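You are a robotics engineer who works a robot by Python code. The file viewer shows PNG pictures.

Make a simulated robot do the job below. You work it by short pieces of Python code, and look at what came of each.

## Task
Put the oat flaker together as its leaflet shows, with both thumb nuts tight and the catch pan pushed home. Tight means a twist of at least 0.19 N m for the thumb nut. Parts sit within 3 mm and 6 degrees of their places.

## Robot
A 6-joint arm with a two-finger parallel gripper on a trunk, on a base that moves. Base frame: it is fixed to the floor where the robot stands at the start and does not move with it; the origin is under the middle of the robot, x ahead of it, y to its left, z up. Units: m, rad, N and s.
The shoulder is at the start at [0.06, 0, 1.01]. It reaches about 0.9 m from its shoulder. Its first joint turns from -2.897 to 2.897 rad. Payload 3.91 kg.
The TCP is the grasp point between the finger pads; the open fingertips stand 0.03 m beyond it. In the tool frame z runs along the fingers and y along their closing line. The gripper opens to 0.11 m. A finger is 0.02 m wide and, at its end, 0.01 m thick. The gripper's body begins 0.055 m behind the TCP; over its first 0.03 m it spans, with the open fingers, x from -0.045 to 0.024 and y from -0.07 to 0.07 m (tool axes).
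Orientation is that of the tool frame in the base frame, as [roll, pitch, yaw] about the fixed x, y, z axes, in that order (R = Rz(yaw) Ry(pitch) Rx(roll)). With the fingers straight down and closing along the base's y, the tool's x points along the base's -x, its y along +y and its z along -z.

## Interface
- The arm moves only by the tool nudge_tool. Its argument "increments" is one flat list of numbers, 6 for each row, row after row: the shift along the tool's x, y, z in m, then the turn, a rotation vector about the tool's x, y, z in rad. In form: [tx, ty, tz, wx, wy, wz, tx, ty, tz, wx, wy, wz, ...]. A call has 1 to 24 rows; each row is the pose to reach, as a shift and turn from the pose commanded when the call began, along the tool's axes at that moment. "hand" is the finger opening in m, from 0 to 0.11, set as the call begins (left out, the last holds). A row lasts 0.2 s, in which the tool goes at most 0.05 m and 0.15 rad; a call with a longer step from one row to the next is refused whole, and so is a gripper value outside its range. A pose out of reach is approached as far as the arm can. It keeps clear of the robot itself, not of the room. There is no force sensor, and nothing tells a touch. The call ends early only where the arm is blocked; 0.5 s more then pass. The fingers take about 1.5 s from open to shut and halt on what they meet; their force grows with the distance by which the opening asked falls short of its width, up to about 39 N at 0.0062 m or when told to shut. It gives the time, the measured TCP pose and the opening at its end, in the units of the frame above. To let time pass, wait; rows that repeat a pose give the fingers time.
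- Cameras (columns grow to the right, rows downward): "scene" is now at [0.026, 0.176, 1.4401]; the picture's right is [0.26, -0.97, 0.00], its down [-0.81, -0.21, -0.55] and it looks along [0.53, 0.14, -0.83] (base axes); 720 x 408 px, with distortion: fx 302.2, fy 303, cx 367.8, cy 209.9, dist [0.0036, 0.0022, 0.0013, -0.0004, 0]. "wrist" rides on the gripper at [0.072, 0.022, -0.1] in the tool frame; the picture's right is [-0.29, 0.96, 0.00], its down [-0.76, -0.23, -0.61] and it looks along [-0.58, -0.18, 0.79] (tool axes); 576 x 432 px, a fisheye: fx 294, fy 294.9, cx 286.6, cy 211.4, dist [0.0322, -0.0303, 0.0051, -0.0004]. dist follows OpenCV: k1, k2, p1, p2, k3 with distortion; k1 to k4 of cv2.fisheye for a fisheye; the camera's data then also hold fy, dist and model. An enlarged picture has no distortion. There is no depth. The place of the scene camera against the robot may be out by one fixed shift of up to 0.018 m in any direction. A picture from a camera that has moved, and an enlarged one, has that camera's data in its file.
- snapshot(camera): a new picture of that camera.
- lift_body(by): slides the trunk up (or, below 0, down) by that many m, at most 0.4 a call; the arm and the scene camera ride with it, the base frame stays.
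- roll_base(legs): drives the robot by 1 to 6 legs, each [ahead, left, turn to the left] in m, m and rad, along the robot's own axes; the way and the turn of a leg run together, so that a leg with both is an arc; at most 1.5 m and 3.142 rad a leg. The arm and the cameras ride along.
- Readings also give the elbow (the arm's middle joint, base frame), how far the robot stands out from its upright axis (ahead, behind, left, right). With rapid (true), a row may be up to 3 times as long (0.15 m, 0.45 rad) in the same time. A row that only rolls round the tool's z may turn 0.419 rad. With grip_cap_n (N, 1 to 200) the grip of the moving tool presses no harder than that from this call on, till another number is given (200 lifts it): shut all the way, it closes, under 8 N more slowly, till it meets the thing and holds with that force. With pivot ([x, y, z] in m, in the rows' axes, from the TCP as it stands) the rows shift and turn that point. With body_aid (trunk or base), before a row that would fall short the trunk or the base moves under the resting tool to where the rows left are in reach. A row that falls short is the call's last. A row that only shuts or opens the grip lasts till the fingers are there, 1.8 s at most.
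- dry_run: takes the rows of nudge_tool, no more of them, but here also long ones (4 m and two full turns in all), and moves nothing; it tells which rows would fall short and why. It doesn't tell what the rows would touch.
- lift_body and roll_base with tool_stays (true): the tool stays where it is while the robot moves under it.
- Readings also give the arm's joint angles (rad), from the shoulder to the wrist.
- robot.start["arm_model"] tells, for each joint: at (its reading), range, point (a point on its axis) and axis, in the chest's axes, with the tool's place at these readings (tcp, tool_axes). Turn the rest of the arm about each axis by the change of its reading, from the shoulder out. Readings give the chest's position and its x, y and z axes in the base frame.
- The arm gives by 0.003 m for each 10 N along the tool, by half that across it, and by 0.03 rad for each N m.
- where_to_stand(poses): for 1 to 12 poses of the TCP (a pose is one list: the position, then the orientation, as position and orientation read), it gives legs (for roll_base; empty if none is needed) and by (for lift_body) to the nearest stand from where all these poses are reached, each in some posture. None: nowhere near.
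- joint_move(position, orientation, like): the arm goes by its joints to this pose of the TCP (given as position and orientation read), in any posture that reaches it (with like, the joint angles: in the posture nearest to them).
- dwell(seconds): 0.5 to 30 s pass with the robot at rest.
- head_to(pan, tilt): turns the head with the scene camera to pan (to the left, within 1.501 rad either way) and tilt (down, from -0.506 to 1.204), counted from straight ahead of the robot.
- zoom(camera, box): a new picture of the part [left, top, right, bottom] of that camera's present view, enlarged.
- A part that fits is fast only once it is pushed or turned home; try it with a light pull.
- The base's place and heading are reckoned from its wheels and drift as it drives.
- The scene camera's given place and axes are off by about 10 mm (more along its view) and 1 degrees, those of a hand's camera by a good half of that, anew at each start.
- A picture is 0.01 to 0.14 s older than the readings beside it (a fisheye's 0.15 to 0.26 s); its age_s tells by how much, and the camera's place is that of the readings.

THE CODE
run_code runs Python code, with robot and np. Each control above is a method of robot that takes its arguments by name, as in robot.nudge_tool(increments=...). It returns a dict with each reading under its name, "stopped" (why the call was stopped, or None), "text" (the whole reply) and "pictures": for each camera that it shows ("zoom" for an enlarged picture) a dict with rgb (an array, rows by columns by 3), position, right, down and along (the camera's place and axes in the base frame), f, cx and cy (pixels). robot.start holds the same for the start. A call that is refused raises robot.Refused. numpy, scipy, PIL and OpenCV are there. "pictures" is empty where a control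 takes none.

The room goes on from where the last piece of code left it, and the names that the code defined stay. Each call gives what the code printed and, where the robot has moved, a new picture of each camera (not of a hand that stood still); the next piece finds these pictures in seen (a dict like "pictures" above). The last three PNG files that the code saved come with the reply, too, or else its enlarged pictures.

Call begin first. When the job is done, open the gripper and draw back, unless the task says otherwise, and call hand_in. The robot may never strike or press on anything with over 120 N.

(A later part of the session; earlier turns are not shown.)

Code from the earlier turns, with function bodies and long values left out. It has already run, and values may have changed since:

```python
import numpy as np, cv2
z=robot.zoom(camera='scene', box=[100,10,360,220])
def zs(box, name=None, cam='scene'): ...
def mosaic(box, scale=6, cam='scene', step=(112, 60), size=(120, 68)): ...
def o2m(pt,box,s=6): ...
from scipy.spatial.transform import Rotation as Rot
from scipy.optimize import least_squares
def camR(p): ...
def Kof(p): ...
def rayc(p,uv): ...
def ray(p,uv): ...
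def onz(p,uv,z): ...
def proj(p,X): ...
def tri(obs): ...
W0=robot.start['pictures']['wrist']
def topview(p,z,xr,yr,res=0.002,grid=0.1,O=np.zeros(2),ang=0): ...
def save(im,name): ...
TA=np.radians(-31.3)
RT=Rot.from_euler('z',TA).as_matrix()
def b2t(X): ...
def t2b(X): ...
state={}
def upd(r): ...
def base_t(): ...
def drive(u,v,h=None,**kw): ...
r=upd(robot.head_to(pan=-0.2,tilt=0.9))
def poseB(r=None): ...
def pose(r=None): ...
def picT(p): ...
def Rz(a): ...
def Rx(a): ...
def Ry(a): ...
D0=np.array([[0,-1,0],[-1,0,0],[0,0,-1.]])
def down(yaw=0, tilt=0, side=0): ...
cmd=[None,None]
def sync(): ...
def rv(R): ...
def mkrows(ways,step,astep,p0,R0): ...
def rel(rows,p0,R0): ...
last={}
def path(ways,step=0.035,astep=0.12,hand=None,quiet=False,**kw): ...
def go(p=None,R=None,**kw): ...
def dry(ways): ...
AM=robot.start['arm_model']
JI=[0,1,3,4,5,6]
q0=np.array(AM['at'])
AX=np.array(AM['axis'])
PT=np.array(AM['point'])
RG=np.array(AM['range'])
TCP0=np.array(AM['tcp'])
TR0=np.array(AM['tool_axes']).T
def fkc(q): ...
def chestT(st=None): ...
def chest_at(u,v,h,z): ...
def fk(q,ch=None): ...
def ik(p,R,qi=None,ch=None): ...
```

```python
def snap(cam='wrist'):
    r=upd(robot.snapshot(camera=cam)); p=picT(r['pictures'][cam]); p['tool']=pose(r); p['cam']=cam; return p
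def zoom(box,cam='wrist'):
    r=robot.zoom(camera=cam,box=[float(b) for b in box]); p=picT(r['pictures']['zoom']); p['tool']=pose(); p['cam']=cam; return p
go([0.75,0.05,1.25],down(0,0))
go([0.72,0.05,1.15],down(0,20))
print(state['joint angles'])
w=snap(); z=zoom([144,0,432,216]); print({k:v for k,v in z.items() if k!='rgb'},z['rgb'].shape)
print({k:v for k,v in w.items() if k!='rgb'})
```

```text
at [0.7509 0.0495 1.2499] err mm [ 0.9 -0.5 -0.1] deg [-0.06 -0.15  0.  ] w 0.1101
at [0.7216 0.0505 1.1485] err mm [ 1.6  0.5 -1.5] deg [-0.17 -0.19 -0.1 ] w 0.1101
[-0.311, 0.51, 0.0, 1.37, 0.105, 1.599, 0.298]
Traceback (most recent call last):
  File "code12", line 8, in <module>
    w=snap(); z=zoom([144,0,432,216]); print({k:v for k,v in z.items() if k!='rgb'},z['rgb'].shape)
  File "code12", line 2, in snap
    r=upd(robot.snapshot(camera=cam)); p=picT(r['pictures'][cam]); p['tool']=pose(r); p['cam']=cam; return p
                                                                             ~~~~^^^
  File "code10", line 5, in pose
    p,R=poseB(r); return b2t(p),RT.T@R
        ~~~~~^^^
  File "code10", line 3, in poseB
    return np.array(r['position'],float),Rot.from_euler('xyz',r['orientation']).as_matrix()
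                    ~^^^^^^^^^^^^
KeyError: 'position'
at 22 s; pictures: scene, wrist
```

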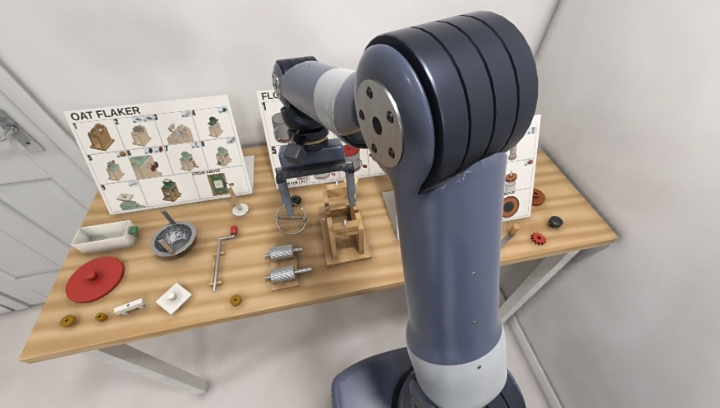

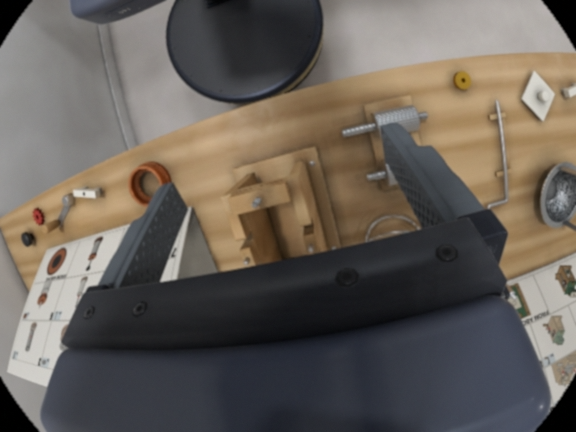

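```python
def snap(cam='wrist'):
    r=robot.snapshot(camera=cam); p=picT(r['pictures'][cam]); p['tool']=pose(); p['cam']=cam; return p
w=snap(); z=zoom([180,60,420,240]); print({k:v for k,v in z.items() if k!='rgb'},z['rgb'].shape)
print({k:v for k,v in w.items() if k!='rgb'})
for p in (w,z):
    pt,Rt=p['tool']; print(Rt.T@(p['position']-pt)); print(Rt.T@camR(p))
```

```text
{'position': array([0.6994, 0.017 , 1.2664]), 'right': array([-0.9559,  0.2754, -0.1025]), 'down': array([0.2329, 0.9227, 0.3073]), 'along': array([ 0.1792,  0.2699, -0.9461]), 'f': 607.0, 'cx': 251.4, 'cy': 439.8, 'age_s': 0.18, 'tool': (array([0.7216, 0.0505, 1.1485]), array([[-0.0027, -1.    ,  0.0026],
       [-0.9387,  0.0017, -0.3448],
       [ 0.3448, -0.0034, -0.9387]])), 'cam': 'wrist'} (576, 576, 3)
{'position': array([0.6994, 0.017 , 1.2664]), 'right': array([-0.9559,  0.2754, -0.1025]), 'down': array([0.2329, 0.9227, 0.3073]), 'along': array([ 0.1792,  0.2699, -0.9461]), 'f': 294.0, 'cx': 286.6, 'cy': 211.4, 'fy': 294.9, 'dist': array([ 0.0322, -0.0303,  0.0051, -0.0004]), 'model': 'fisheye', 'age_s': 0.18, 'tool': (array([0.7216, 0.0505, 1.1485]), array([[-0.0027, -1.    ,  0.0026],
       [-0.9387,  0.0017, -0.3448],
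       [ 0.3448, -0.0034, -0.9387]])), 'cam': 'wrist'}
[ 0.0722  0.0218 -0.0992]
[[-0.2912 -0.7608 -0.58  ]
 [ 0.9567 -0.2323 -0.1755]
 [-0.0012 -0.606   0.7955]]
[ 0.0722  0.0218 -0.0992]
[[-0.2912 -0.7608 -0.58  ]
 [ 0.9567 -0.2323 -0.1755]
 [-0.0012 -0.606   0.7955]]
at 22 s; pictures: 064_zoom.png
```

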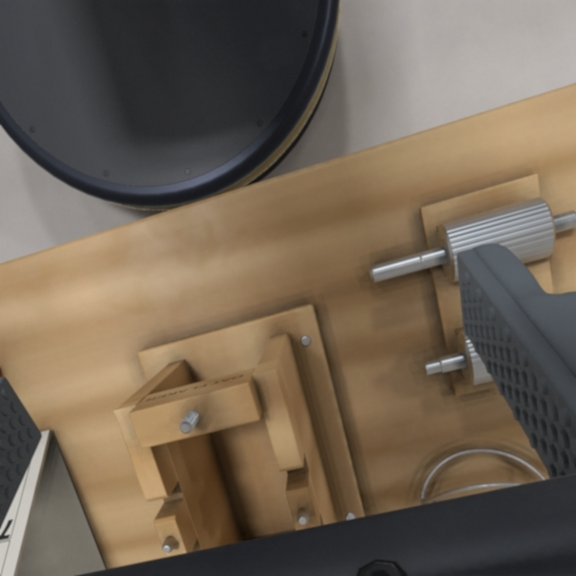

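```python
V={}
V['a_w']=w; V['a_s']=snap('scene')
go([0.9,0.05,1.28],down(0,0))
go([1.15,0.18,1.28],down(0,-10))
V['b_w']=snap(); V['b_s']=snap('scene'); print(state['joint angles'])
```

```text
at [0.9003 0.0481 1.2809] err mm [ 0.3 -1.9  0.9] deg [ 0.17 -0.09 -0.11] w 0.1101
at [1.1524 0.1786 1.2814] err mm [ 2.4 -1.4  1.4] deg [ 0.08 -0.09  0.1 ] w 0.1101
[0.557, 0.693, 0.0, 0.66, 0.093, 1.637, -0.548]
at 26 s; pictures: scene, wrist
```

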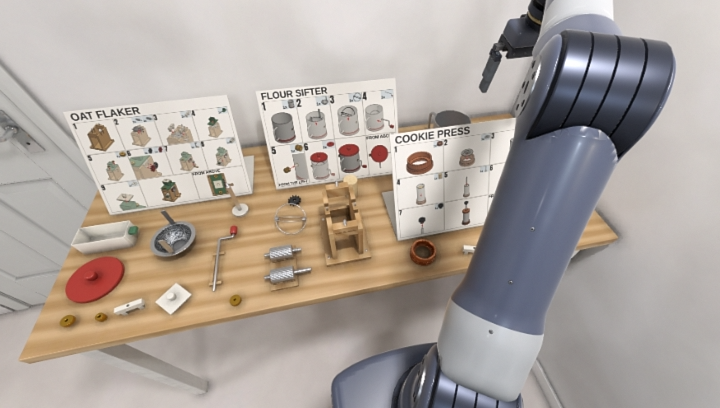

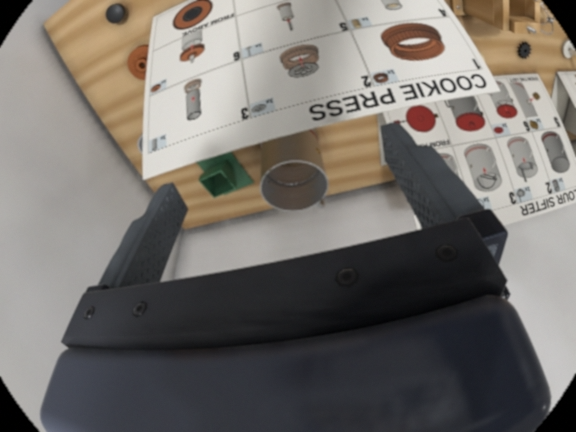

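```python
print(tri([(V['b_w'],(499,91)),(V['b_s'],(394,134))]))
print(tri([(V['b_w'],(142,180)),(V['a_s'],(541,116))]))
print(onz(V['b_s'],(397,240),0.81),onz(V['a_w'],(133,222),0.81))
print('hopper top',onz(V['b_w'],(220,181),0.88),'can',onz(V['b_w'],(294,186),0.98))
print('sifter leaflet',onz(V['b_s'],(276,189),0.81),onz(V['b_s'],(256,91),1.10),onz(V['b_s'],(395,78),1.10))
save(topview(V['b_s'],0.81,(-0.05,1.7),(-0.1,0.75),0.00125),'top.png')
z=zoom([170,120,290,240])
```

```text
(array([0.9179, 0.2494, 1.1038]), [array([-1.1, -1.7]), array([-0.4, -0.8])])
(array([1.3543, 0.2637, 1.0854]), [array([ 7.8, -0.7]), array([ 4.3, -0.4])])
[0.915  0.1202 0.81  ] [1.0824 0.0946 0.81  ]
hopper top [1.3675 0.4539 0.88  ] can [1.2001 0.433  0.98  ]
sifter leaflet [0.5622 0.4031 0.81  ] [0.5746 0.5253 1.1   ] [0.9921 0.5156 1.1   ]
at 26 s; pictures: top.png
```

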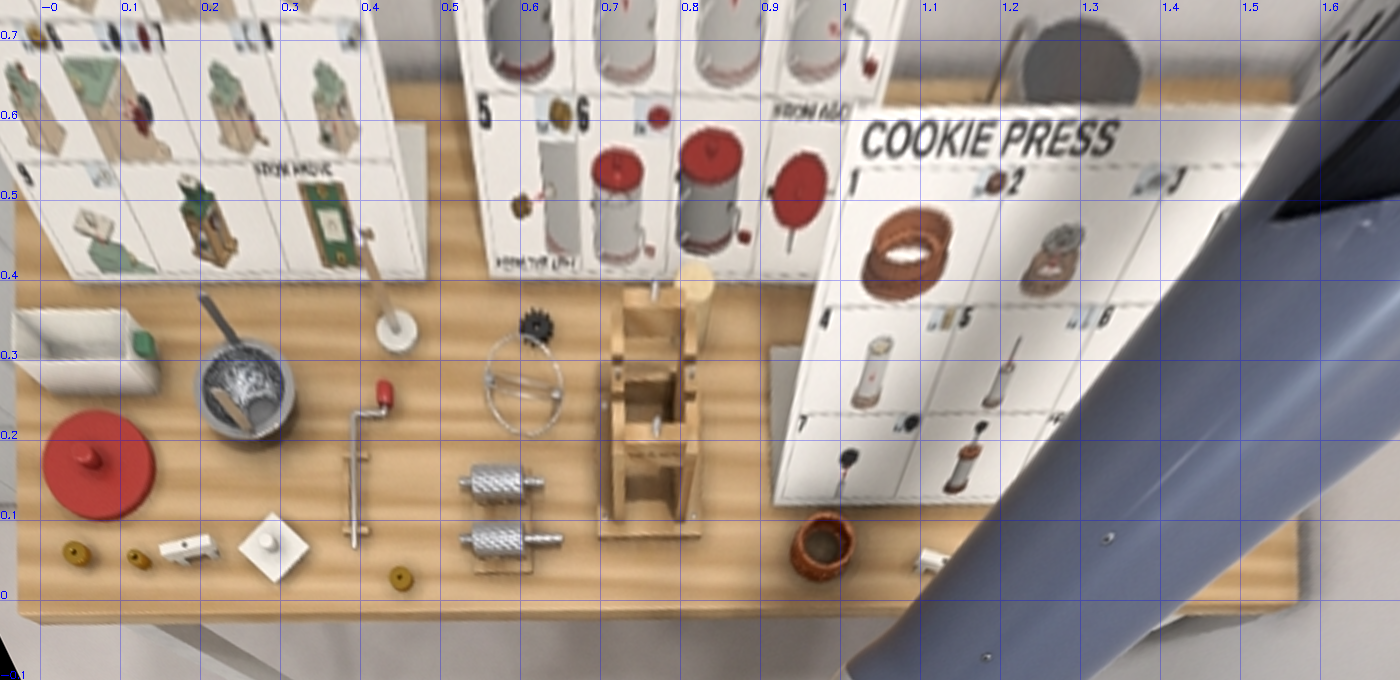

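```python
OB={}
def addbox(name,c,h,R=np.eye(3)): OB[name]=(np.array(c,float),np.array(h,float),R)
def addleaf(name,u0,u1,v0):
    addbox(name,[(u0+u1)/2,v0+0.065,0.957],[(u1-u0)/2,0.005,0.162],Rx(-24))
    addbox(name+'b',[(u0+u1)/2,v0+0.1,0.85],[(u1-u0)/2,0.08,0.04])
addleaf('cookie',0.915,1.345,0.12);addleaf('sifter',0.56,0.99,0.40);addleaf('oat',0.04,0.48,0.40)
addbox('table',[0.78,0.325,0.79],[0.81,0.34,0.02])
addbox('frame',[0.76,0.17,0.9],[0.05,0.09,0.09])
addbox('wallR',[1.7,0,1],[0.1,2,1]);addbox('wallB',[1,0.77,1],[2,0.1,1])
addbox('can',[1.2,0.45,0.9],[0.07,0.07,0.09])
def gripper_pts(wd=0.11):
    P=[]
    for s in(-1,1):
        for z_ in np.linspace(-0.055,0.03,8):
            for x in(-0.01,0.01):
                for y in(0,0.01 if z_>0 else 0.016): P.append([x,s*(wd/2+y),z_,0])
    for z_ in(-0.055,-0.07,-0.085,-0.11,-0.13):
        for x in np.linspace(-0.045,0.024,4):
            for y in np.linspace(-0.07,0.07,7): P.append([x,y,z_,0])
    P.append([0.072,0.022,-0.11,0.03]);P.append([0.04,0.012,-0.12,0.03])
    for z_ in(-0.15,-0.18,-0.205): P.append([0,0,z_,0.05])
    return np.array(P)
def sd(P,ob):
    c,h,R=ob; d=np.abs((P-c)@R)-h
    return np.linalg.norm(np.maximum(d,0),axis=1)+np.minimum(d.max(1),0)
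def clear(p,R,q=None,wd=0.11,ch=None,skip=()):
    G=gripper_pts(wd);P=G[:,:3]@R.T+p;r=G[:,3]
    if q is not None:
        _,_,pt=fk(q,ch)
        A=[pt[3]+(pt[5]-pt[3])*t for t in np.linspace(0,1,10)]+[pt[1]+(pt[3]-pt[1])*t for t in np.linspace(0.3,1,6)]
        P=np.vstack([P,A]);r=np.r_[r,[0.075]*3+[0.06]*7,[0.075]*6]
    out={k:(sd(P,o)-r).min() for k,o in OB.items() if k not in skip}
    k=min(out,key=out.get); return out[k],k
def check(ways,wd=None,skip=(),ch=None,q=None,start=None,v=True):
    wd=state['gripper_width'] if wd is None else wd
    s=start or cmd
    rows=mkrows(ways,0.03,0.12,s[0],s[1]); q=np.array(state['joint angles']) if q is None else q
    worst=(9,'');e=0;marg=9
    for p,R in rows:
        q,er=ik(p,R,q,ch);e=max(e,er); c=clear(p,R,q,wd,ch,skip); worst=min(worst,c)
        marg=min(marg,np.minimum(q-RG[:,0],RG[:,1]-q)[JI].min())
    if v: print('clear %.3f %s ikerr %.4f jmarg %.2f'%(worst[0],worst[1],e,marg),np.round(q,2))
    return worst[0],e,q
def aim(X,d,az,el,roll):
    # tool z points at X; az: heading from +v toward -u (deg), el: angle below horizontal
    R=Rz(az)@down(0,-(90-el))@Rz(roll)
    return np.array(X)-d*R[:,2],R
XL=[1.1,0.185,0.96]
cal=[aim(XL,d,az,el,ro) for d,az,el,ro in [(0.22,0,65,0),(0.2,-30,60,-50),(0.16,-30,45,-100),(0.22,-20,35,-130),(0.15,0,40,-70),(0.2,10,60,-30),(0.15,15,45,20),(0.22,20,55,70),(0.18,0,45,110),(0.2,-20,60,130),(0.15,-35,45,80),(0.22,-35,50,30),(0.14,-10,40,0)]]
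s=cmd;q=None
for wv in cal:
    _,_,q=check([wv],q=q,start=s);s=wv
```

```text
clear 0.125 cookie ikerr 0.0000 jmarg 0.52 [ 0.63  0.35  0.    1.58  0.33  0.88 -0.8 ]
clear 0.112 cookie ikerr 0.0000 jmarg 0.87 [ 0.39  0.29  0.    1.78 -0.13  0.56 -0.65]
clear 0.080 cookie ikerr 0.0000 jmarg 0.60 [ 0.36  0.37  0.    2.06 -2.07  0.13  0.44]
clear 0.091 cookie ikerr 0.0404 jmarg 0.00 [ 0.38  0.18  0.    2.32 -2.86  0.3   0.59]
clear 0.094 cookie ikerr 0.0821 jmarg 0.00 [ 0.79  0.51  0.    1.98 -1.51 -0.58 -0.3 ]
clear 0.094 cookie ikerr 0.0000 jmarg 0.27 [ 0.73  0.42  0.    1.61 -2.59 -0.85  1.4 ]
clear 0.095 cookie ikerr 0.0000 jmarg 0.33 [ 0.85  0.58  0.    1.74 -2.02 -0.78  1.55]
clear 0.105 cookie ikerr 0.0000 jmarg 0.19 [ 0.86  0.45  0.    1.56 -2.45 -1.    2.81]
clear 0.113 cookie ikerr 0.0190 jmarg 0.00 [ 0.8   0.41  0.    2.   -1.68 -0.55  3.  ]
clear 0.108 cookie ikerr 0.0715 jmarg 0.00 [0.49 0.29 0.   1.78 0.13 0.56 2.03]
clear 0.068 cookie ikerr 0.0143 jmarg 0.00 [ 0.31  0.39  0.    1.99 -1.39  0.21  3.  ]
clear 0.071 cookie ikerr 0.0049 jmarg 0.00 [ 0.28  0.18  0.    2.01 -0.65  0.35  1.4 ]
clear 0.088 cookie ikerr 0.0000 jmarg 0.57 [ 0.66  0.49  0.    2.05 -1.08 -0.42  0.71]
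at 26 s; pictures: none, as the robot has not moved
```

```python
cal=[aim(XL,d,az,el,ro) for d,az,el,ro in [(0.22,0,65,0),(0.2,-30,62,-50),(0.2,-40,65,-90),(0.2,-10,68,-130),(0.18,30,62,-100),(0.2,40,60,-40),(0.16,30,55,10),(0.24,40,60,60),(0.18,10,66,100),(0.2,-40,66,130),(0.18,-70,60,90),(0.2,-70,55,30),(0.16,-10,62,0)]]
s=cmd;q=None
for wv in cal:
    _,_,q=check([wv],q=q,start=s);s=wv
```

```text
clear 0.125 cookie ikerr 0.0000 jmarg 0.52 [ 0.63  0.35  0.    1.58  0.33  0.88 -0.8 ]
clear 0.107 cookie ikerr 0.0000 jmarg 0.92 [ 0.39  0.31  0.    1.73 -0.1   0.62 -0.67]
clear 0.073 cookie ikerr 0.0000 jmarg 0.94 [ 0.32  0.36  0.    1.63 -0.23  0.75 -1.07]
clear 0.067 cookie ikerr 0.0000 jmarg 0.28 [ 0.53  0.39  0.    1.56  0.18  0.84 -2.72]
clear 0.073 cookie ikerr 0.0479 jmarg 0.00 [ 0.68  0.59  0.    1.32  0.4   1.1  -3.  ]
clear 0.067 cookie ikerr 0.0271 jmarg 0.00 [ 0.81  0.65  0.    1.24  0.55  1.26 -2.38]
clear 0.064 cookie ikerr 0.0000 jmarg 0.71 [ 0.81  0.64  0.    1.45  0.71  1.02 -1.53]
clear 0.078 cookie ikerr 0.0000 jmarg 0.65 [ 0.85  0.62  0.    1.19  0.54  1.35 -0.62]
clear 0.063 cookie ikerr 0.0000 jmarg 0.71 [0.64 0.49 0.   1.5  0.39 0.9  0.72]
clear 0.063 cookie ikerr 0.0000 jmarg 0.25 [ 0.33  0.37  0.    1.61 -0.21  0.78  2.75]
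clear 0.060 cookie ikerr 0.0000 jmarg 0.02 [ 0.12  0.52  0.    1.51 -0.58  0.94  2.98]
clear 0.030 cookie ikerr 0.0000 jmarg 0.12 [ 0.04  0.48  0.    1.57 -0.71  0.95  2.09]
clear 0.031 cookie ikerr 0.0000 jmarg 0.89 [ 0.55  0.43  0.    1.69  0.32  0.58 -0.61]
at 26 s; pictures: none, as the robot has not moved
```

```python
cal=[aim(XL,d,az,el,ro) for d,az,el,ro in [(0.22,0,65,0),(0.2,-30,62,-50),(0.21,-40,65,-90),(0.21,-10,68,-125),(0.21,30,62,-70),(0.21,40,60,-30),(0.18,30,55,10),(0.24,40,60,60),(0.2,10,66,100),(0.21,-40,66,120),(0.22,-60,60,80),(0.23,-60,55,30),(0.19,-10,62,0)]]
s=cmd;q=None;ok=True
for wv in cal:
    c,e,q=check([wv],q=q,start=s,v=False);s=wv
    if c<0.05 or e>0.001: ok=False; print(c,e,q)
def zat(X,half=48,cam='wrist',ref=None):
    if cam=='wrist':
        pt,Rt=pose(); c=dict(W0); c['position']=pt+Rt@WP; R=Rt@WR
        c['right'],c['down'],c['along']=R.T
        uv=proj(c,X); hw=hh=half; Wd,Hd=576,432
    else:
        uv=proj(ref or snap('scene'),X); hw=half;hh=half*408/720; Wd,Hd=720,408
    u=np.clip(uv[0],hw,Wd-hw);v=np.clip(uv[1],hh,Hd-hh)
    return zoom([u-hw,v-hh,u+hw,v+hh],cam)
pt,Rt=w['tool']; WP=Rt.T@(w['position']-pt); WR=Rt.T@camR(w)
C=[]
if ok:
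    for wv in cal:
        path([wv]); upd(robot.dwell(seconds=0.5))
        C.append(zat(XL,100))
    save(np.vstack([np.hstack([cv2.resize(c['rgb'],(384,384)) for c in C[i:i+4]]) for i in (0,4,8)]),'cal.png')
```

```text
at [1.101  0.091  1.1596] err mm [ 1.  -1.   0.2] deg [0.04 0.08 0.04] w 0.1101
at [1.0533 0.1032 1.1368] err mm [ 0.2 -0.5  0.2] deg [ 0.23  0.11 -0.2 ] w 0.1101
at [1.0432 0.1167 1.1492] err mm [ 0.3 -0.4 -1.1] deg [-0.19 -0.07 -0.26] w 0.1101
at [1.0865 0.1059 1.1568] err mm [ 0.2 -1.6  2.1] deg [-0.07 -0.12 -0.25] w 0.1101
at [1.1487 0.0995 1.1446] err mm [-0.6 -0.1 -0.8] deg [ 0.21 -0.09  0.12] w 0.1101
at [1.1667 0.1036 1.14  ] err mm [-0.8 -1.  -1.9] deg [ 0.01  0.13 -0.34] w 0.1101
at [1.1521 0.0945 1.1072] err mm [ 0.5 -1.1 -0.2] deg [ 0.15  0.23 -0.08] w 0.1101
at [1.1775 0.0925 1.1674] err mm [ 0.4 -0.6 -0.4] deg [-0.08 -0.09 -0.54] w 0.1101
at [1.1126 0.1044 1.1423] err mm [-1.5 -0.5 -0.4] deg [-0.09 -0.1  -0.  ] w 0.1101
at [1.044  0.12   1.1523] err mm [-1.1  0.4  0.5] deg [ 0.14  0.14 -0.26] w 0.1101
at [1.0035 0.1293 1.1503] err mm [-1.2 -0.7 -0.2] deg [-0.13 -0.3  -0.08] w 0.1101
at [0.9848 0.1167 1.1487] err mm [-1.  -2.3  0.3] deg [-0.2   0.12 -0.06] w 0.1101
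at [1.084  0.0959 1.1287] err mm [-0.5 -1.2  0.9] deg [-0.05  0.3  -0.1 ] w 0.1101
at 60 s; pictures: scene, wrist, cal.png
```

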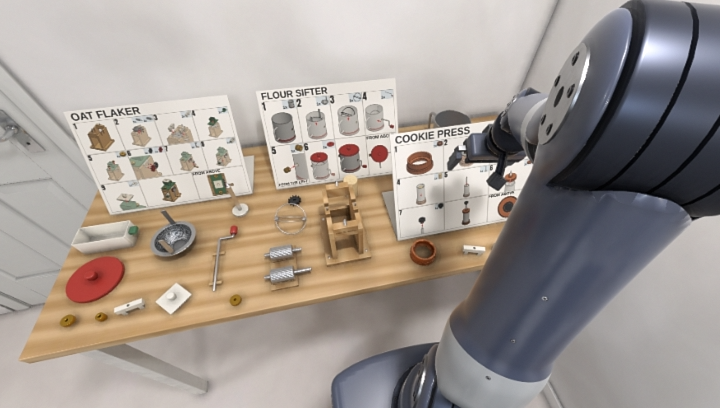

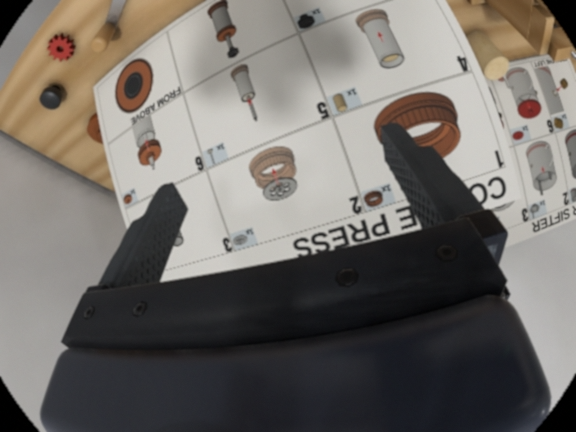

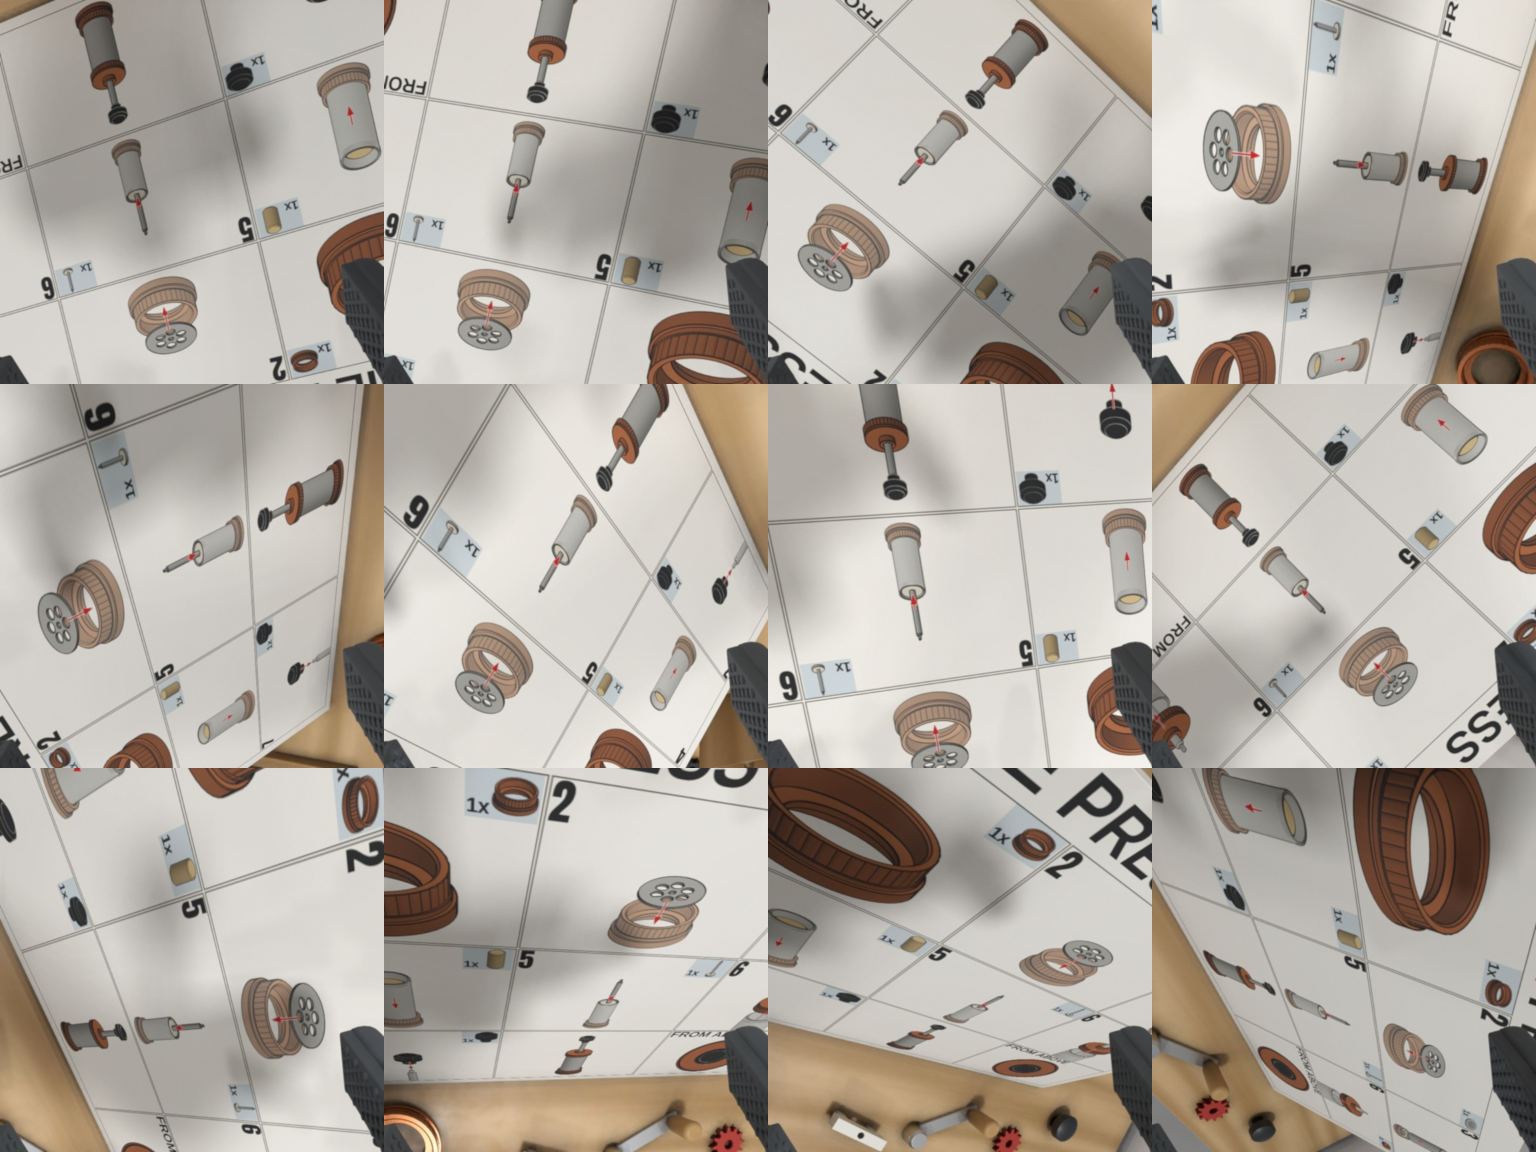

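```python
def planeview(p,O,ex,ey,W,H,res):
    xs=(np.arange(W)-W/2)*res;ys=(np.arange(H)-H/2)*res
    X,Y=np.meshgrid(xs,ys);P=O+X.reshape(-1,1)*ex+Y.reshape(-1,1)*ey
    uv=proj(p,P).astype(np.float32); uv[((P-p['position'])@p['along'])<0.01]=-10
    uv=uv.reshape(H,W,2)
    return cv2.remap(p['rgb'],uv[...,0],uv[...,1],cv2.INTER_CUBIC),uv
ex=np.array([1,0,0.]);ey=-np.array([0,np.sin(np.radians(24)),np.cos(np.radians(24))])
sift=cv2.SIFT_create(3000,contrastThreshold=0.02)
F=[]
for c in C:
    im,uv=planeview(c,np.array(XL),ex,ey,1000,800,0.0004)
    g=cv2.cvtColor(im,cv2.COLOR_RGB2GRAY)
    m=cv2.erode(((uv[...,0]>0)&(uv[...,0]<575)&(uv[...,1]>0)&(uv[...,1]<575)).astype(np.uint8),np.ones((15,15)))
    k,d=sift.detectAndCompute(g,m); xy=np.array([a.pt for a in k],np.float32)
    src=np.c_[cv2.remap(uv[...,0],xy[:,:1],xy[:,1:],cv2.INTER_LINEAR),cv2.remap(uv[...,1],xy[:,:1],xy[:,1:],cv2.INTER_LINEAR)]
    F.append((xy,src,d))
bf=cv2.BFMatcher();MT=[]
for i in range(len(C)):
    for j in range(i+1,len(C)):
        m=[a for a,b in bf.knnMatch(F[i][2],F[j][2],k=2) if a.distance<0.75*b.distance]
        a=np.array([x.queryIdx for x in m]);b=np.array([x.trainIdx for x in m])
        if len(m)<15: continue
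        k=np.linalg.norm(F[i][0][a]-F[j][0][b],axis=1)<100;a=a[k];b=b[k]
        if len(a)<15: continue
        Hh,inl=cv2.findHomography(F[i][0][a],F[j][0][b],cv2.RANSAC,1.5)
        inl=inl.ravel()>0
        if inl.sum()>=15: MT.append((i,j,rayc(C[i],F[i][1][a[inl]]),rayc(C[j],F[j][1][b[inl]])))
print(len(MT),[len(m[2]) for m in MT])
def res_cal(x,perview=False):
    wp=WP+x[:3];wr=WR@Rot.from_rotvec(x[3:6]).as_matrix()
    n=Rot.from_rotvec([x[6],0,x[7]]).apply(np.cross(ex,ey));d0=n@XL+x[8]
    cams=[]
    for i,c in enumerate(C):
        pt,Rt=c['tool']
        if perview:
            e=x[9+6*i:15+6*i];pt=pt+e[:3];Rt=Rot.from_rotvec(e[3:]).as_matrix()@Rt
        cams.append((pt+Rt@wp,Rt@wr))
    out=[]
    for i,j,a,b in MT:
        def hit(k,r):
            o,R=cams[k];d=r@R.T;return o+d*((d0-n@o)/(d@n))[:,None]
        out.append((hit(i,a)-hit(j,b)).ravel()*1000)
    out=np.concatenate(out)
    if perview:
        e=x[9:].reshape(-1,6); out=np.r_[out,(e[:,:3]/0.0004).ravel()*0.5,(e[:,3:]/0.001).ravel()*0.5]
    return out
print(np.sqrt(np.mean(res_cal(np.zeros(9))**2)))
s1=least_squares(res_cal,np.zeros(9),loss='soft_l1',f_scale=0.5,x_scale=0.001);print(s1.x,np.sqrt(np.mean(s1.fun**2)))
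s2=least_squares(lambda x:res_cal(x,True),np.r_[s1.x,np.zeros(6*len(C))],x_scale=0.001);print(s2.x[:9],np.sqrt(np.mean(s2.fun**2)));print(s2.x[9:].reshape(-1,6)*1000)
```

```text
78 [339, 310, 233, 218, 222, 313, 349, 231, 194, 117, 118, 374, 283, 195, 191, 209, 279, 286, 185, 134, 83, 98, 284, 241, 216, 234, 267, 329, 217, 166, 86, 74, 258, 244, 218, 210, 226, 181, 156, 82, 71, 183, 290, 230, 218, 162, 101, 64, 35, 182, 252, 235, 152, 109, 61, 31, 197, 282, 176, 126, 61, 62, 260, 226, 174, 105, 94, 297, 155, 81, 56, 184, 175, 110, 145, 203, 79, 70]
8.30521331048998
[-0.005   0.0032  0.0078 -0.0055  0.012  -0.0148 -0.104   0.0109 -0.0216] 0.5926256758852765
[-0.0075  0.0034  0.0169 -0.005   0.0045 -0.0068 -0.1047  0.0005 -0.0211] 0.08951301521298409
[[ 0.041   1.0935 -0.6152 -0.7518 -0.7456 -0.4005]
 [-0.3767 -0.1292  0.1268 -0.5164 -1.1781 -0.4891]
 [ 0.3597  0.5583 -0.0947 -0.9821  1.091  -1.7957]
 [ 0.2331  0.6159 -0.3048  2.6319 -0.4136  1.4759]
 [ 0.5003 -0.3772  0.6546 -0.2986  1.2912 -0.4945]
 [-0.9603  0.5025 -0.312  -0.51    1.271   1.221 ]
 [ 0.4671 -1.4722  1.5672 -0.2733 -0.4509  0.9585]
 [-0.6022  0.9663 -1.7493  0.025   0.127  -1.8991]
 [ 0.3529 -0.967   1.1224  0.6061 -0.7849  0.6326]
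 [-0.0583 -0.4034  0.1881 -0.6296 -0.2136  0.0021]
 [ 0.2413  0.1855 -0.268   0.4231  0.5923  1.8086]
 [ 0.1751  0.841  -1.0527  0.7652 -0.6505 -1.0556]
 [-0.3733 -1.4139  0.7376  0.4054  0.7769  0.777 ]]
at 60 s; pictures: none, as the robot has not moved
```

```python
MT2=[(i,j,a[::3],b[::3]) for i,j,a,b in MT]
def res_cal(x,perview=False,sp=0.0004,sr=0.001,wt=1.0):
    wp=WP+x[:3];wr=WR@Rot.from_rotvec(x[3:6]).as_matrix()
    n=Rot.from_rotvec([x[6],0,x[7]]).apply(np.cross(ex,ey));d0=n@XL+x[8]
    cams=[]
    for i,c in enumerate(C):
        pt,Rt=c['tool']
        if perview:
            e=x[9+6*i:15+6*i];pt=pt+e[:3];Rt=Rot.from_rotvec(e[3:]).as_matrix()@Rt
        cams.append((pt+Rt@wp,Rt@wr))
    out=[]
    def tr(k,r,l,r2):
        o,R=cams[k];d=r@R.T;X=o+d*((d0-n@o)/(d@n))[:,None]
        o,R=cams[l];c=(X-o)@R
        return ((c[:,:2]/c[:,2:]-r2[:,:2]/r2[:,2:])*800).ravel()
    for i,j,a,b in MT2: out+= [tr(i,a,j,b),tr(j,b,i,a)]
    out=np.concatenate(out)
    if perview:
        e=x[9:].reshape(-1,6); out=np.r_[out*wt,(e[:,:3]/sp).ravel(),(e[:,3:]/sr).ravel()]
    return out
s1=least_squares(res_cal,np.zeros(9),x_scale=0.001);print(s1.x,np.sqrt(np.mean(s1.fun**2)))
s2=least_squares(lambda x:res_cal(x,True),np.r_[s1.x,np.zeros(6*len(C))],x_scale=0.001);print(s2.x[:9],np.sqrt(np.mean(s2.fun**2)));print(s2.x[9:].reshape(-1,6)*1000)
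print(np.sqrt(np.diag(np.linalg.inv(s2.jac.T@s2.jac)))[:9])
```

```text
[-0.0038  0.0038  0.0039 -0.0066  0.0105 -0.0136 -0.105   0.0092 -0.0219] 2.1038275586791215
[-0.0025  0.0053 -0.0055 -0.0051  0.0043 -0.0066 -0.1047  0.0002 -0.0229] 0.32145216931005405
[[ 0.1491  0.8713  0.0336 -0.9409 -0.7584 -0.3817]
 [-0.1379  0.1597 -0.4906 -0.4456 -1.2089 -0.5073]
 [ 0.5191  0.4641 -0.0925 -1.1863  1.1181 -1.7147]
 [ 0.3849  0.5087 -0.1932  2.6502 -0.5091  1.4325]
 [ 0.4715 -0.3983  0.5942 -0.3886  1.2092 -0.5126]
 [-1.0341  0.4379 -0.3771 -0.5     1.1226  1.1866]
 [-0.1822 -0.4884 -0.1395 -0.2747 -0.5337  0.9083]
 [ 0.0944  0.2189  0.1169 -0.1821  0.2162 -1.8606]
 [ 0.3337 -0.778   0.5036  0.7096 -0.7387  0.6445]
 [ 0.0007 -0.4045  0.2171 -0.7781 -0.2256 -0.0276]
 [ 0.0445 -0.1146  0.3434  0.5084  0.3622  1.7253]
 [-0.4041  0.3933 -0.0149  0.4857 -0.9039 -1.4108]
 [-0.2397 -0.8702 -0.5012  0.6222  0.7285  0.82  ]]
[0.0005 0.0003 0.0024 0.0003 0.0007 0.0008 0.0004 0.0009 0.0004]
at 60 s; pictures: none, as the robot has not moved
```

```python
XL=np.array(XL)
cal2=[(np.array([0.96,0.06,1.12]),aim(XL,0,0,62,0)[1]),(np.array([0.98,0.02,1.06]),aim(XL,0,30,65,-20)[1]),(np.array([1.08,0.0,1.02]),down(0,0)),(np.array([1.22,0.0,1.04]),down(-20,0)),(np.array([1.25,0.06,1.12]),aim(XL,0,-20,60,20)[1]),(np.array([1.2,0.1,1.26]),aim(XL,0,0,75,0)[1]),(np.array([1.08,0.1,1.22]),down(0,10)),(np.array([1.0,0.1,1.28]),aim(XL,0,-30,55,20)[1]),(np.array([1.1,0.13,1.18]),aim(XL,0,0,50,0)[1]),(np.array([1.1,0.02,1.1]),down(0,8,25)),(np.array([1.1,0.02,1.1]),down(0,8,-25))]
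s=cmd;q=None;ok=True
for wv in cal2:
    c,e,q=check([wv],q=q,start=s);s=wv
    if c<0.04 or e>0.001: ok=False
print(ok)
if ok:
    for wv in cal2:
        path([wv],quiet=True); upd(robot.dwell(seconds=0.5))
        C.append(zat(XL,100))
    save(np.vstack([np.hstack([cv2.resize(c['rgb'],(384,384)) for c in C[i:i+4]]) for i in (12,16,20)]),'cal.png')
```

```text
clear 0.113 cookie ikerr 0.0000 jmarg 0.69 [ 0.32  0.17  0.    1.96  0.28  0.56 -0.53]
clear 0.123 cookie ikerr 0.0000 jmarg 0.65 [ 0.54  0.31  0.    2.    0.61  0.7  -1.86]
clear 0.125 cookie ikerr 0.0000 jmarg 0.66 [ 0.59  0.52  0.    1.77 -0.    0.84 -0.59]
clear 0.157 cookie ikerr 0.0000 jmarg 0.94 [ 0.83  0.68  0.    1.43 -0.    1.04 -0.49]
clear 0.117 cookie ikerr 0.0000 jmarg 1.02 [ 0.89  0.54  0.    1.47  0.4   0.71 -0.44]
clear 0.123 cookie ikerr 0.0000 jmarg 0.57 [ 0.74  0.54  0.    0.97  0.18  1.44 -0.74]
clear 0.164 cookie ikerr 0.0000 jmarg 0.31 [ 0.44  0.57  0.    1.04 -0.07  1.69 -0.44]
clear 0.156 cookie ikerr 0.0000 jmarg 0.39 [ 0.23  0.07  0.    1.58 -0.21  0.91  0.72]
clear 0.106 cookie ikerr 0.0000 jmarg 1.00 [ 0.63  0.35  0.    1.61  0.64  0.69 -1.03]
clear 0.112 cookie ikerr 0.0000 jmarg 0.96 [ 0.38  0.43  0.    1.69 -0.53  1.05 -0.14]
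clear 0.166 cookie ikerr 0.0000 jmarg 0.46 [ 0.72  0.64  0.    1.35  0.24  1.54 -0.74]
True
at 88 s; pictures: scene, wrist, cal.png
```

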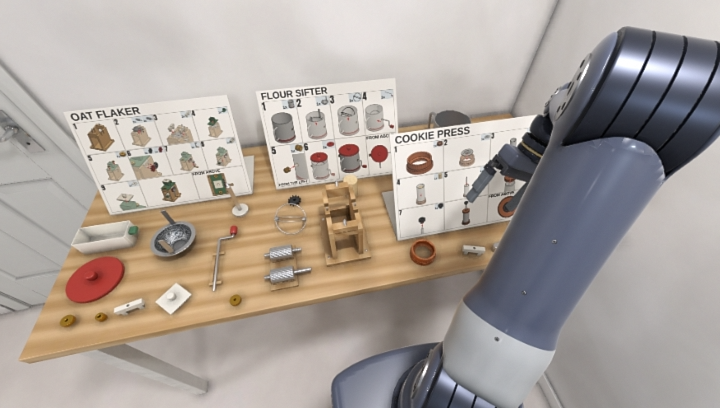

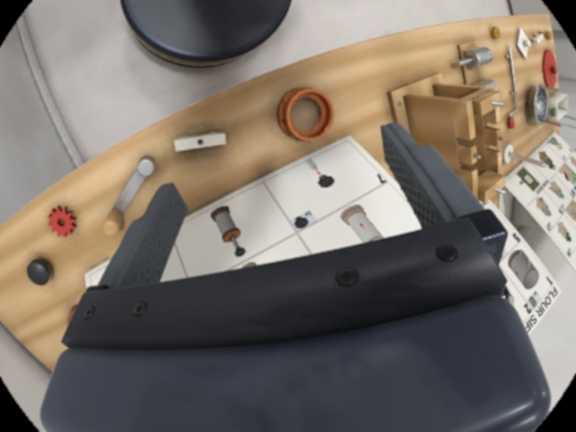

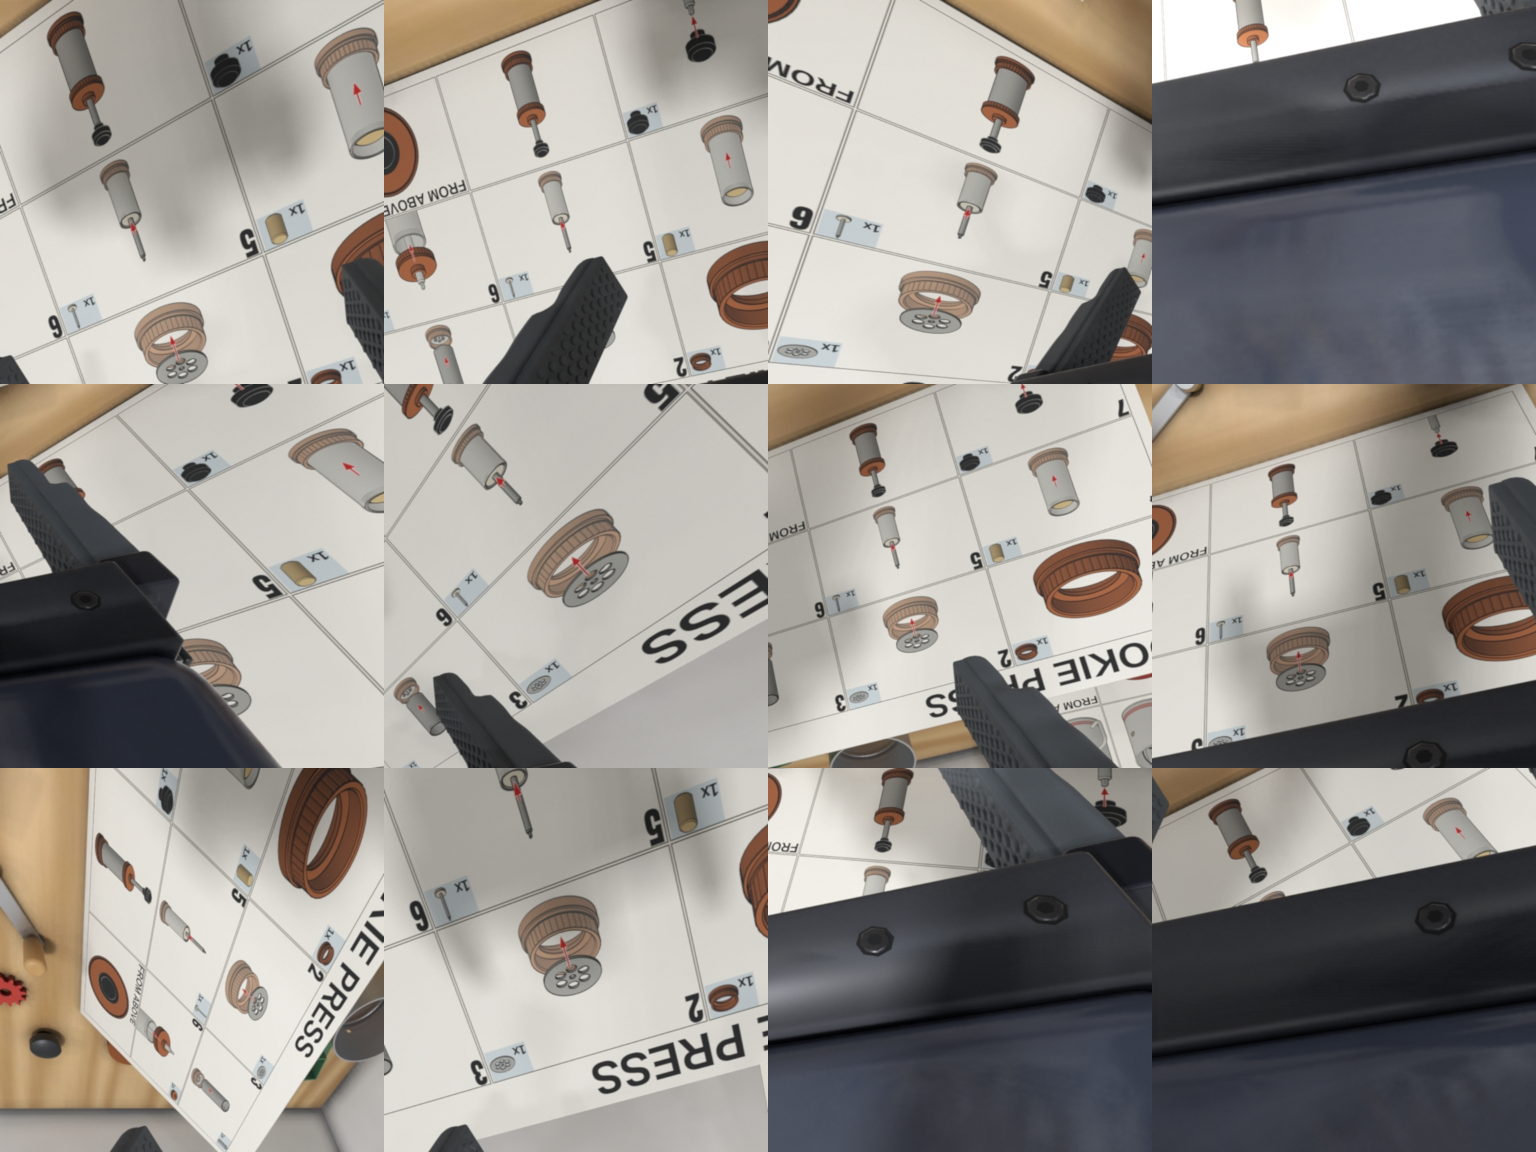

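```python
def corr(p,wp=None,wr=None):
    q=dict(p);pt,Rt=p['tool'];wp=WPc if wp is None else wp;wr=WRc if wr is None else wr
    q['position']=pt+Rt@wp;q['right'],q['down'],q['along']=(Rt@wr).T;return q
WPc=WP+s2.x[:3];WRc=WR@Rot.from_rotvec(s2.x[3:6]).as_matrix()
n=Rot.from_rotvec([s2.x[6],0,s2.x[7]]).apply(np.cross(ex,ey));O_=XL+n*s2.x[8];ey2=np.cross(n,ex);ey2/=np.linalg.norm(ey2)
F=[]
for c in C:
    im,uv=planeview(corr(c),O_,ex,ey2,1000,800,0.0004)
    g=cv2.cvtColor(im,cv2.COLOR_RGB2GRAY)
    m=cv2.erode(((uv[...,0]>0)&(uv[...,0]<575)&(uv[...,1]>0)&(uv[...,1]<575)).astype(np.uint8),np.ones((15,15)))
    k,d=sift.detectAndCompute(g,m); xy=np.array([a.pt for a in k],np.float32)
    src=np.c_[cv2.remap(uv[...,0],xy[:,:1],xy[:,1:],cv2.INTER_LINEAR),cv2.remap(uv[...,1],xy[:,:1],xy[:,1:],cv2.INTER_LINEAR)]
    F.append((xy,src,d))
MT2=[]
for i in range(len(C)):
    for j in range(i+1,len(C)):
        m=[a for a,b in bf.knnMatch(F[i][2],F[j][2],k=2) if a.distance<0.75*b.distance]
        a=np.array([x.queryIdx for x in m]);b=np.array([x.trainIdx for x in m])
        if len(m)<25: continue
        k=np.linalg.norm(F[i][0][a]-F[j][0][b],axis=1)<20;a=a[k];b=b[k]
        if len(a)<25: continue
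        Hh,inl=cv2.findHomography(F[i][0][a],F[j][0][b],cv2.RANSAC,1.0)
        inl=np.where(inl.ravel()>0)[0]
        if len(inl)>=25:
            inl=np.random.permutation(inl)[:30]; MT2.append((i,j,rayc(C[i],F[i][1][a[inl]]),rayc(C[j],F[j][1][b[inl]])))
print(len(MT2))
s2=least_squares(lambda x:res_cal(x,True),np.r_[s2.x[:9],np.zeros(6*len(C))],x_scale=0.001);print(s2.x[:9],np.sqrt(np.mean(s2.fun**2)));print(np.round(s2.x[9:].reshape(-1,6)*1000,1))
print(np.sqrt(np.diag(np.linalg.inv(s2.jac.T@s2.jac)))[:9])
```

```text
240
[-0.0032  0.0048 -0.0016 -0.005   0.0045 -0.0071 -0.1045  0.0011 -0.0223] 0.3574798623462831
[[-0.2  1.  -0.3 -0.8 -0.7 -0.1]
 [-0.5  0.2 -0.7 -0.6 -0.9  0.2]
 [ 0.2  0.5 -0.4 -1.4  1.3 -1.4]
 [ 0.3  0.3 -0.6  2.5 -0.6  1.8]
 [ 0.4 -0.6  0.4 -0.6  1.   0.1]
 [-1.2  0.2 -0.5 -0.7  0.7  1.2]
 [-0.4 -0.6  0.1 -0.7 -0.9  0.8]
 [-0.2  0.5 -0.2  0.1 -0.1 -1.6]
 [ 0.5 -0.5  0.4  0.8 -0.6  1.1]
 [ 0.2 -0.5  0.  -0.5 -0.2  0.5]
 [ 0.3 -0.   0.2  0.4  0.8  2.2]
 [-0.2  0.7 -0.3  0.5 -0.5 -0.4]
 [-0.5 -0.7 -0.4  0.1  1.   1.4]
 [-0.6 -0.3 -0.6  1.7  0.4 -0.7]
 [ 0.9  1.1  0.6  1.   1.4 -1.7]
 [-0.   0.  -0.   0.  -0.   0. ]
 [-0.5  0.3 -0.1  0.7 -0.4 -0.1]
 [ 1.  -0.7 -0.5 -0.3 -0.9 -0.5]
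 [-0.4  0.5 -0.1 -1.   0.5  0.4]
 [ 0.5  0.4  1.6 -0.9 -0.8 -0.3]
 [-0.7 -1.1 -0.9  0.1 -0.2 -0.8]
 [ 0.1  0.6  1.   1.1  0.2 -0.4]
 [ 0.3 -0.6  0.5 -1.2 -1.1 -0.9]
 [ 0.5 -0.7  0.6 -0.1  1.6 -0.7]]
[0.0001 0.0001 0.0003 0.0003 0.0004 0.0005 0.0003 0.0005 0.0002]
at 88 s; pictures: none, as the robot has not moved
```

```python
WPc=WP+s2.x[:3];WRc=WR@Rot.from_rotvec(s2.x[3:6]).as_matrix()
print(WPc,WRc)
print([np.round(c['tool'][1].T@(c['position']-c['tool'][0])*1000,1) for c in C[:6]])
def snap(cam='wrist'):
    r=robot.snapshot(camera=cam); p=picT(r['pictures'][cam]); p['tool']=pose(); p['cam']=cam
    return corr(p) if cam=='wrist' else p
def zoom(box,cam='wrist'):
    r=robot.zoom(camera=cam,box=[float(b) for b in box]); p=picT(r['pictures']['zoom']); p['tool']=pose(); p['cam']=cam
    return corr(p) if cam=='wrist' else p
def wcam():
    c=dict(W0); c['tool']=pose(); return corr(c)
def zat(X,half=48,cam='wrist',ref=None):
    if cam=='wrist':
        uv=proj(wcam(),X); hw=hh=half; Wd,Hd=576,432
    else:
        uv=proj(ref or snap('scene'),X); hw=half;hh=half*408/720; Wd,Hd=720,408
    u=np.clip(uv[0],hw,Wd-hw);v=np.clip(uv[1],hh,Hd-hh)
    return zoom([u-hw,v-hh,u+hw,v+hh],cam)
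def wmosaic(box,scale=5):
    # pinhole mosaic of wrist view, box in fisheye px
    x0,y0,x1,y1=box; sz=576/scale*0.95
    nx=int(np.ceil((x1-x0-sz)/(sz*0.8)))+1;ny=int(np.ceil((y1-y0-sz)/(sz*0.8)))+1
    ps=[zoom([x,y,x+sz,y+sz]) for y in np.linspace(y0,max(y0,y1-sz),max(ny,1)) for x in np.linspace(x0,max(x0,x1-sz),max(nx,1))]
    d=rayc(W0,[[x0,(y0+y1)/2],[x1,(y0+y1)/2],[(x0+x1)/2,y0],[(x0+x1)/2,y1]]);d=d[:,:2]/d[:,2:]
    f=294*scale;cx=-d[0,0]*f;cy=-d[2,1]*f;Wd=int(d[1,0]*f+cx);Hd=int(d[3,1]*f+cy)
    K=np.array([[f,0,cx],[0,f,cy],[0,0,1]]);out=np.zeros((Hd,Wd,3),np.float32);ws=np.zeros((Hd,Wd),np.float32)
    for p in ps:
        Hm=K@np.linalg.inv(Kof(p))
        m=np.zeros(p['rgb'].shape[:2],np.uint8);m[2:-2,2:-2]=1;m=cv2.distanceTransform(m,cv2.DIST_L2,3)
        m=cv2.warpPerspective(m,Hm,(Wd,Hd));out+=cv2.warpPerspective(p['rgb'],Hm,(Wd,Hd),flags=cv2.INTER_CUBIC)*m[...,None];ws+=m
    q=dict(ps[0]);q.update(rgb=np.clip(out/np.maximum(ws,1e-6)[...,None],0,255).astype(np.uint8),f=f,cx=cx,cy=cy);return q
def sgo(ways,minc=0.015,skip=(),**kw):
    if isinstance(ways,tuple): ways=[ways]
    c,e,q=check(ways,skip=skip)
    if c<minc or e>0.001: raise RuntimeError('unsafe')
    return path(ways,**kw)
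addleaf('cookie',0.915,1.345,0.12); addbox('cookie',[1.13,0.19,0.957],[0.215,0.01,0.162],Rx(-24))
print(O_,n)
sgo([([0.95,0.02,1.15],down(0,0)),([0.76,0.19,1.07],down(0,8))])
m1=wmosaic([160,20,400,240],4);save(m1['rgb'],'m1.png')
```

```text
[ 0.069   0.0265 -0.1008] [[-0.2832 -0.7599 -0.5851]
 [ 0.9591 -0.2247 -0.1724]
 [-0.0005 -0.6099  0.7924]]
[array([ 70.7,  20.6, -99. ]), array([ 71. ,  22.5, -99. ]), array([ 72.2,  21.2, -98. ]), array([ 70.5,  22.5, -99.2]), array([  71.2,   22. , -100.1]), array([ 70.7,  21.4, -98.6])]
[1.1    0.1652 0.9714] [-0.0002  0.866  -0.5   ]
clear 0.049 frame ikerr 0.0000 jmarg 0.55 [-0.19  0.81  0.    1.11  0.03  1.36  0.18]
at [0.7574 0.1883 1.0709] err mm [-2.6 -1.7  0.9] deg [-0.08 -0.15 -0.26] w 0.1101
at 91 s; pictures: scene, wrist, m1.png
```

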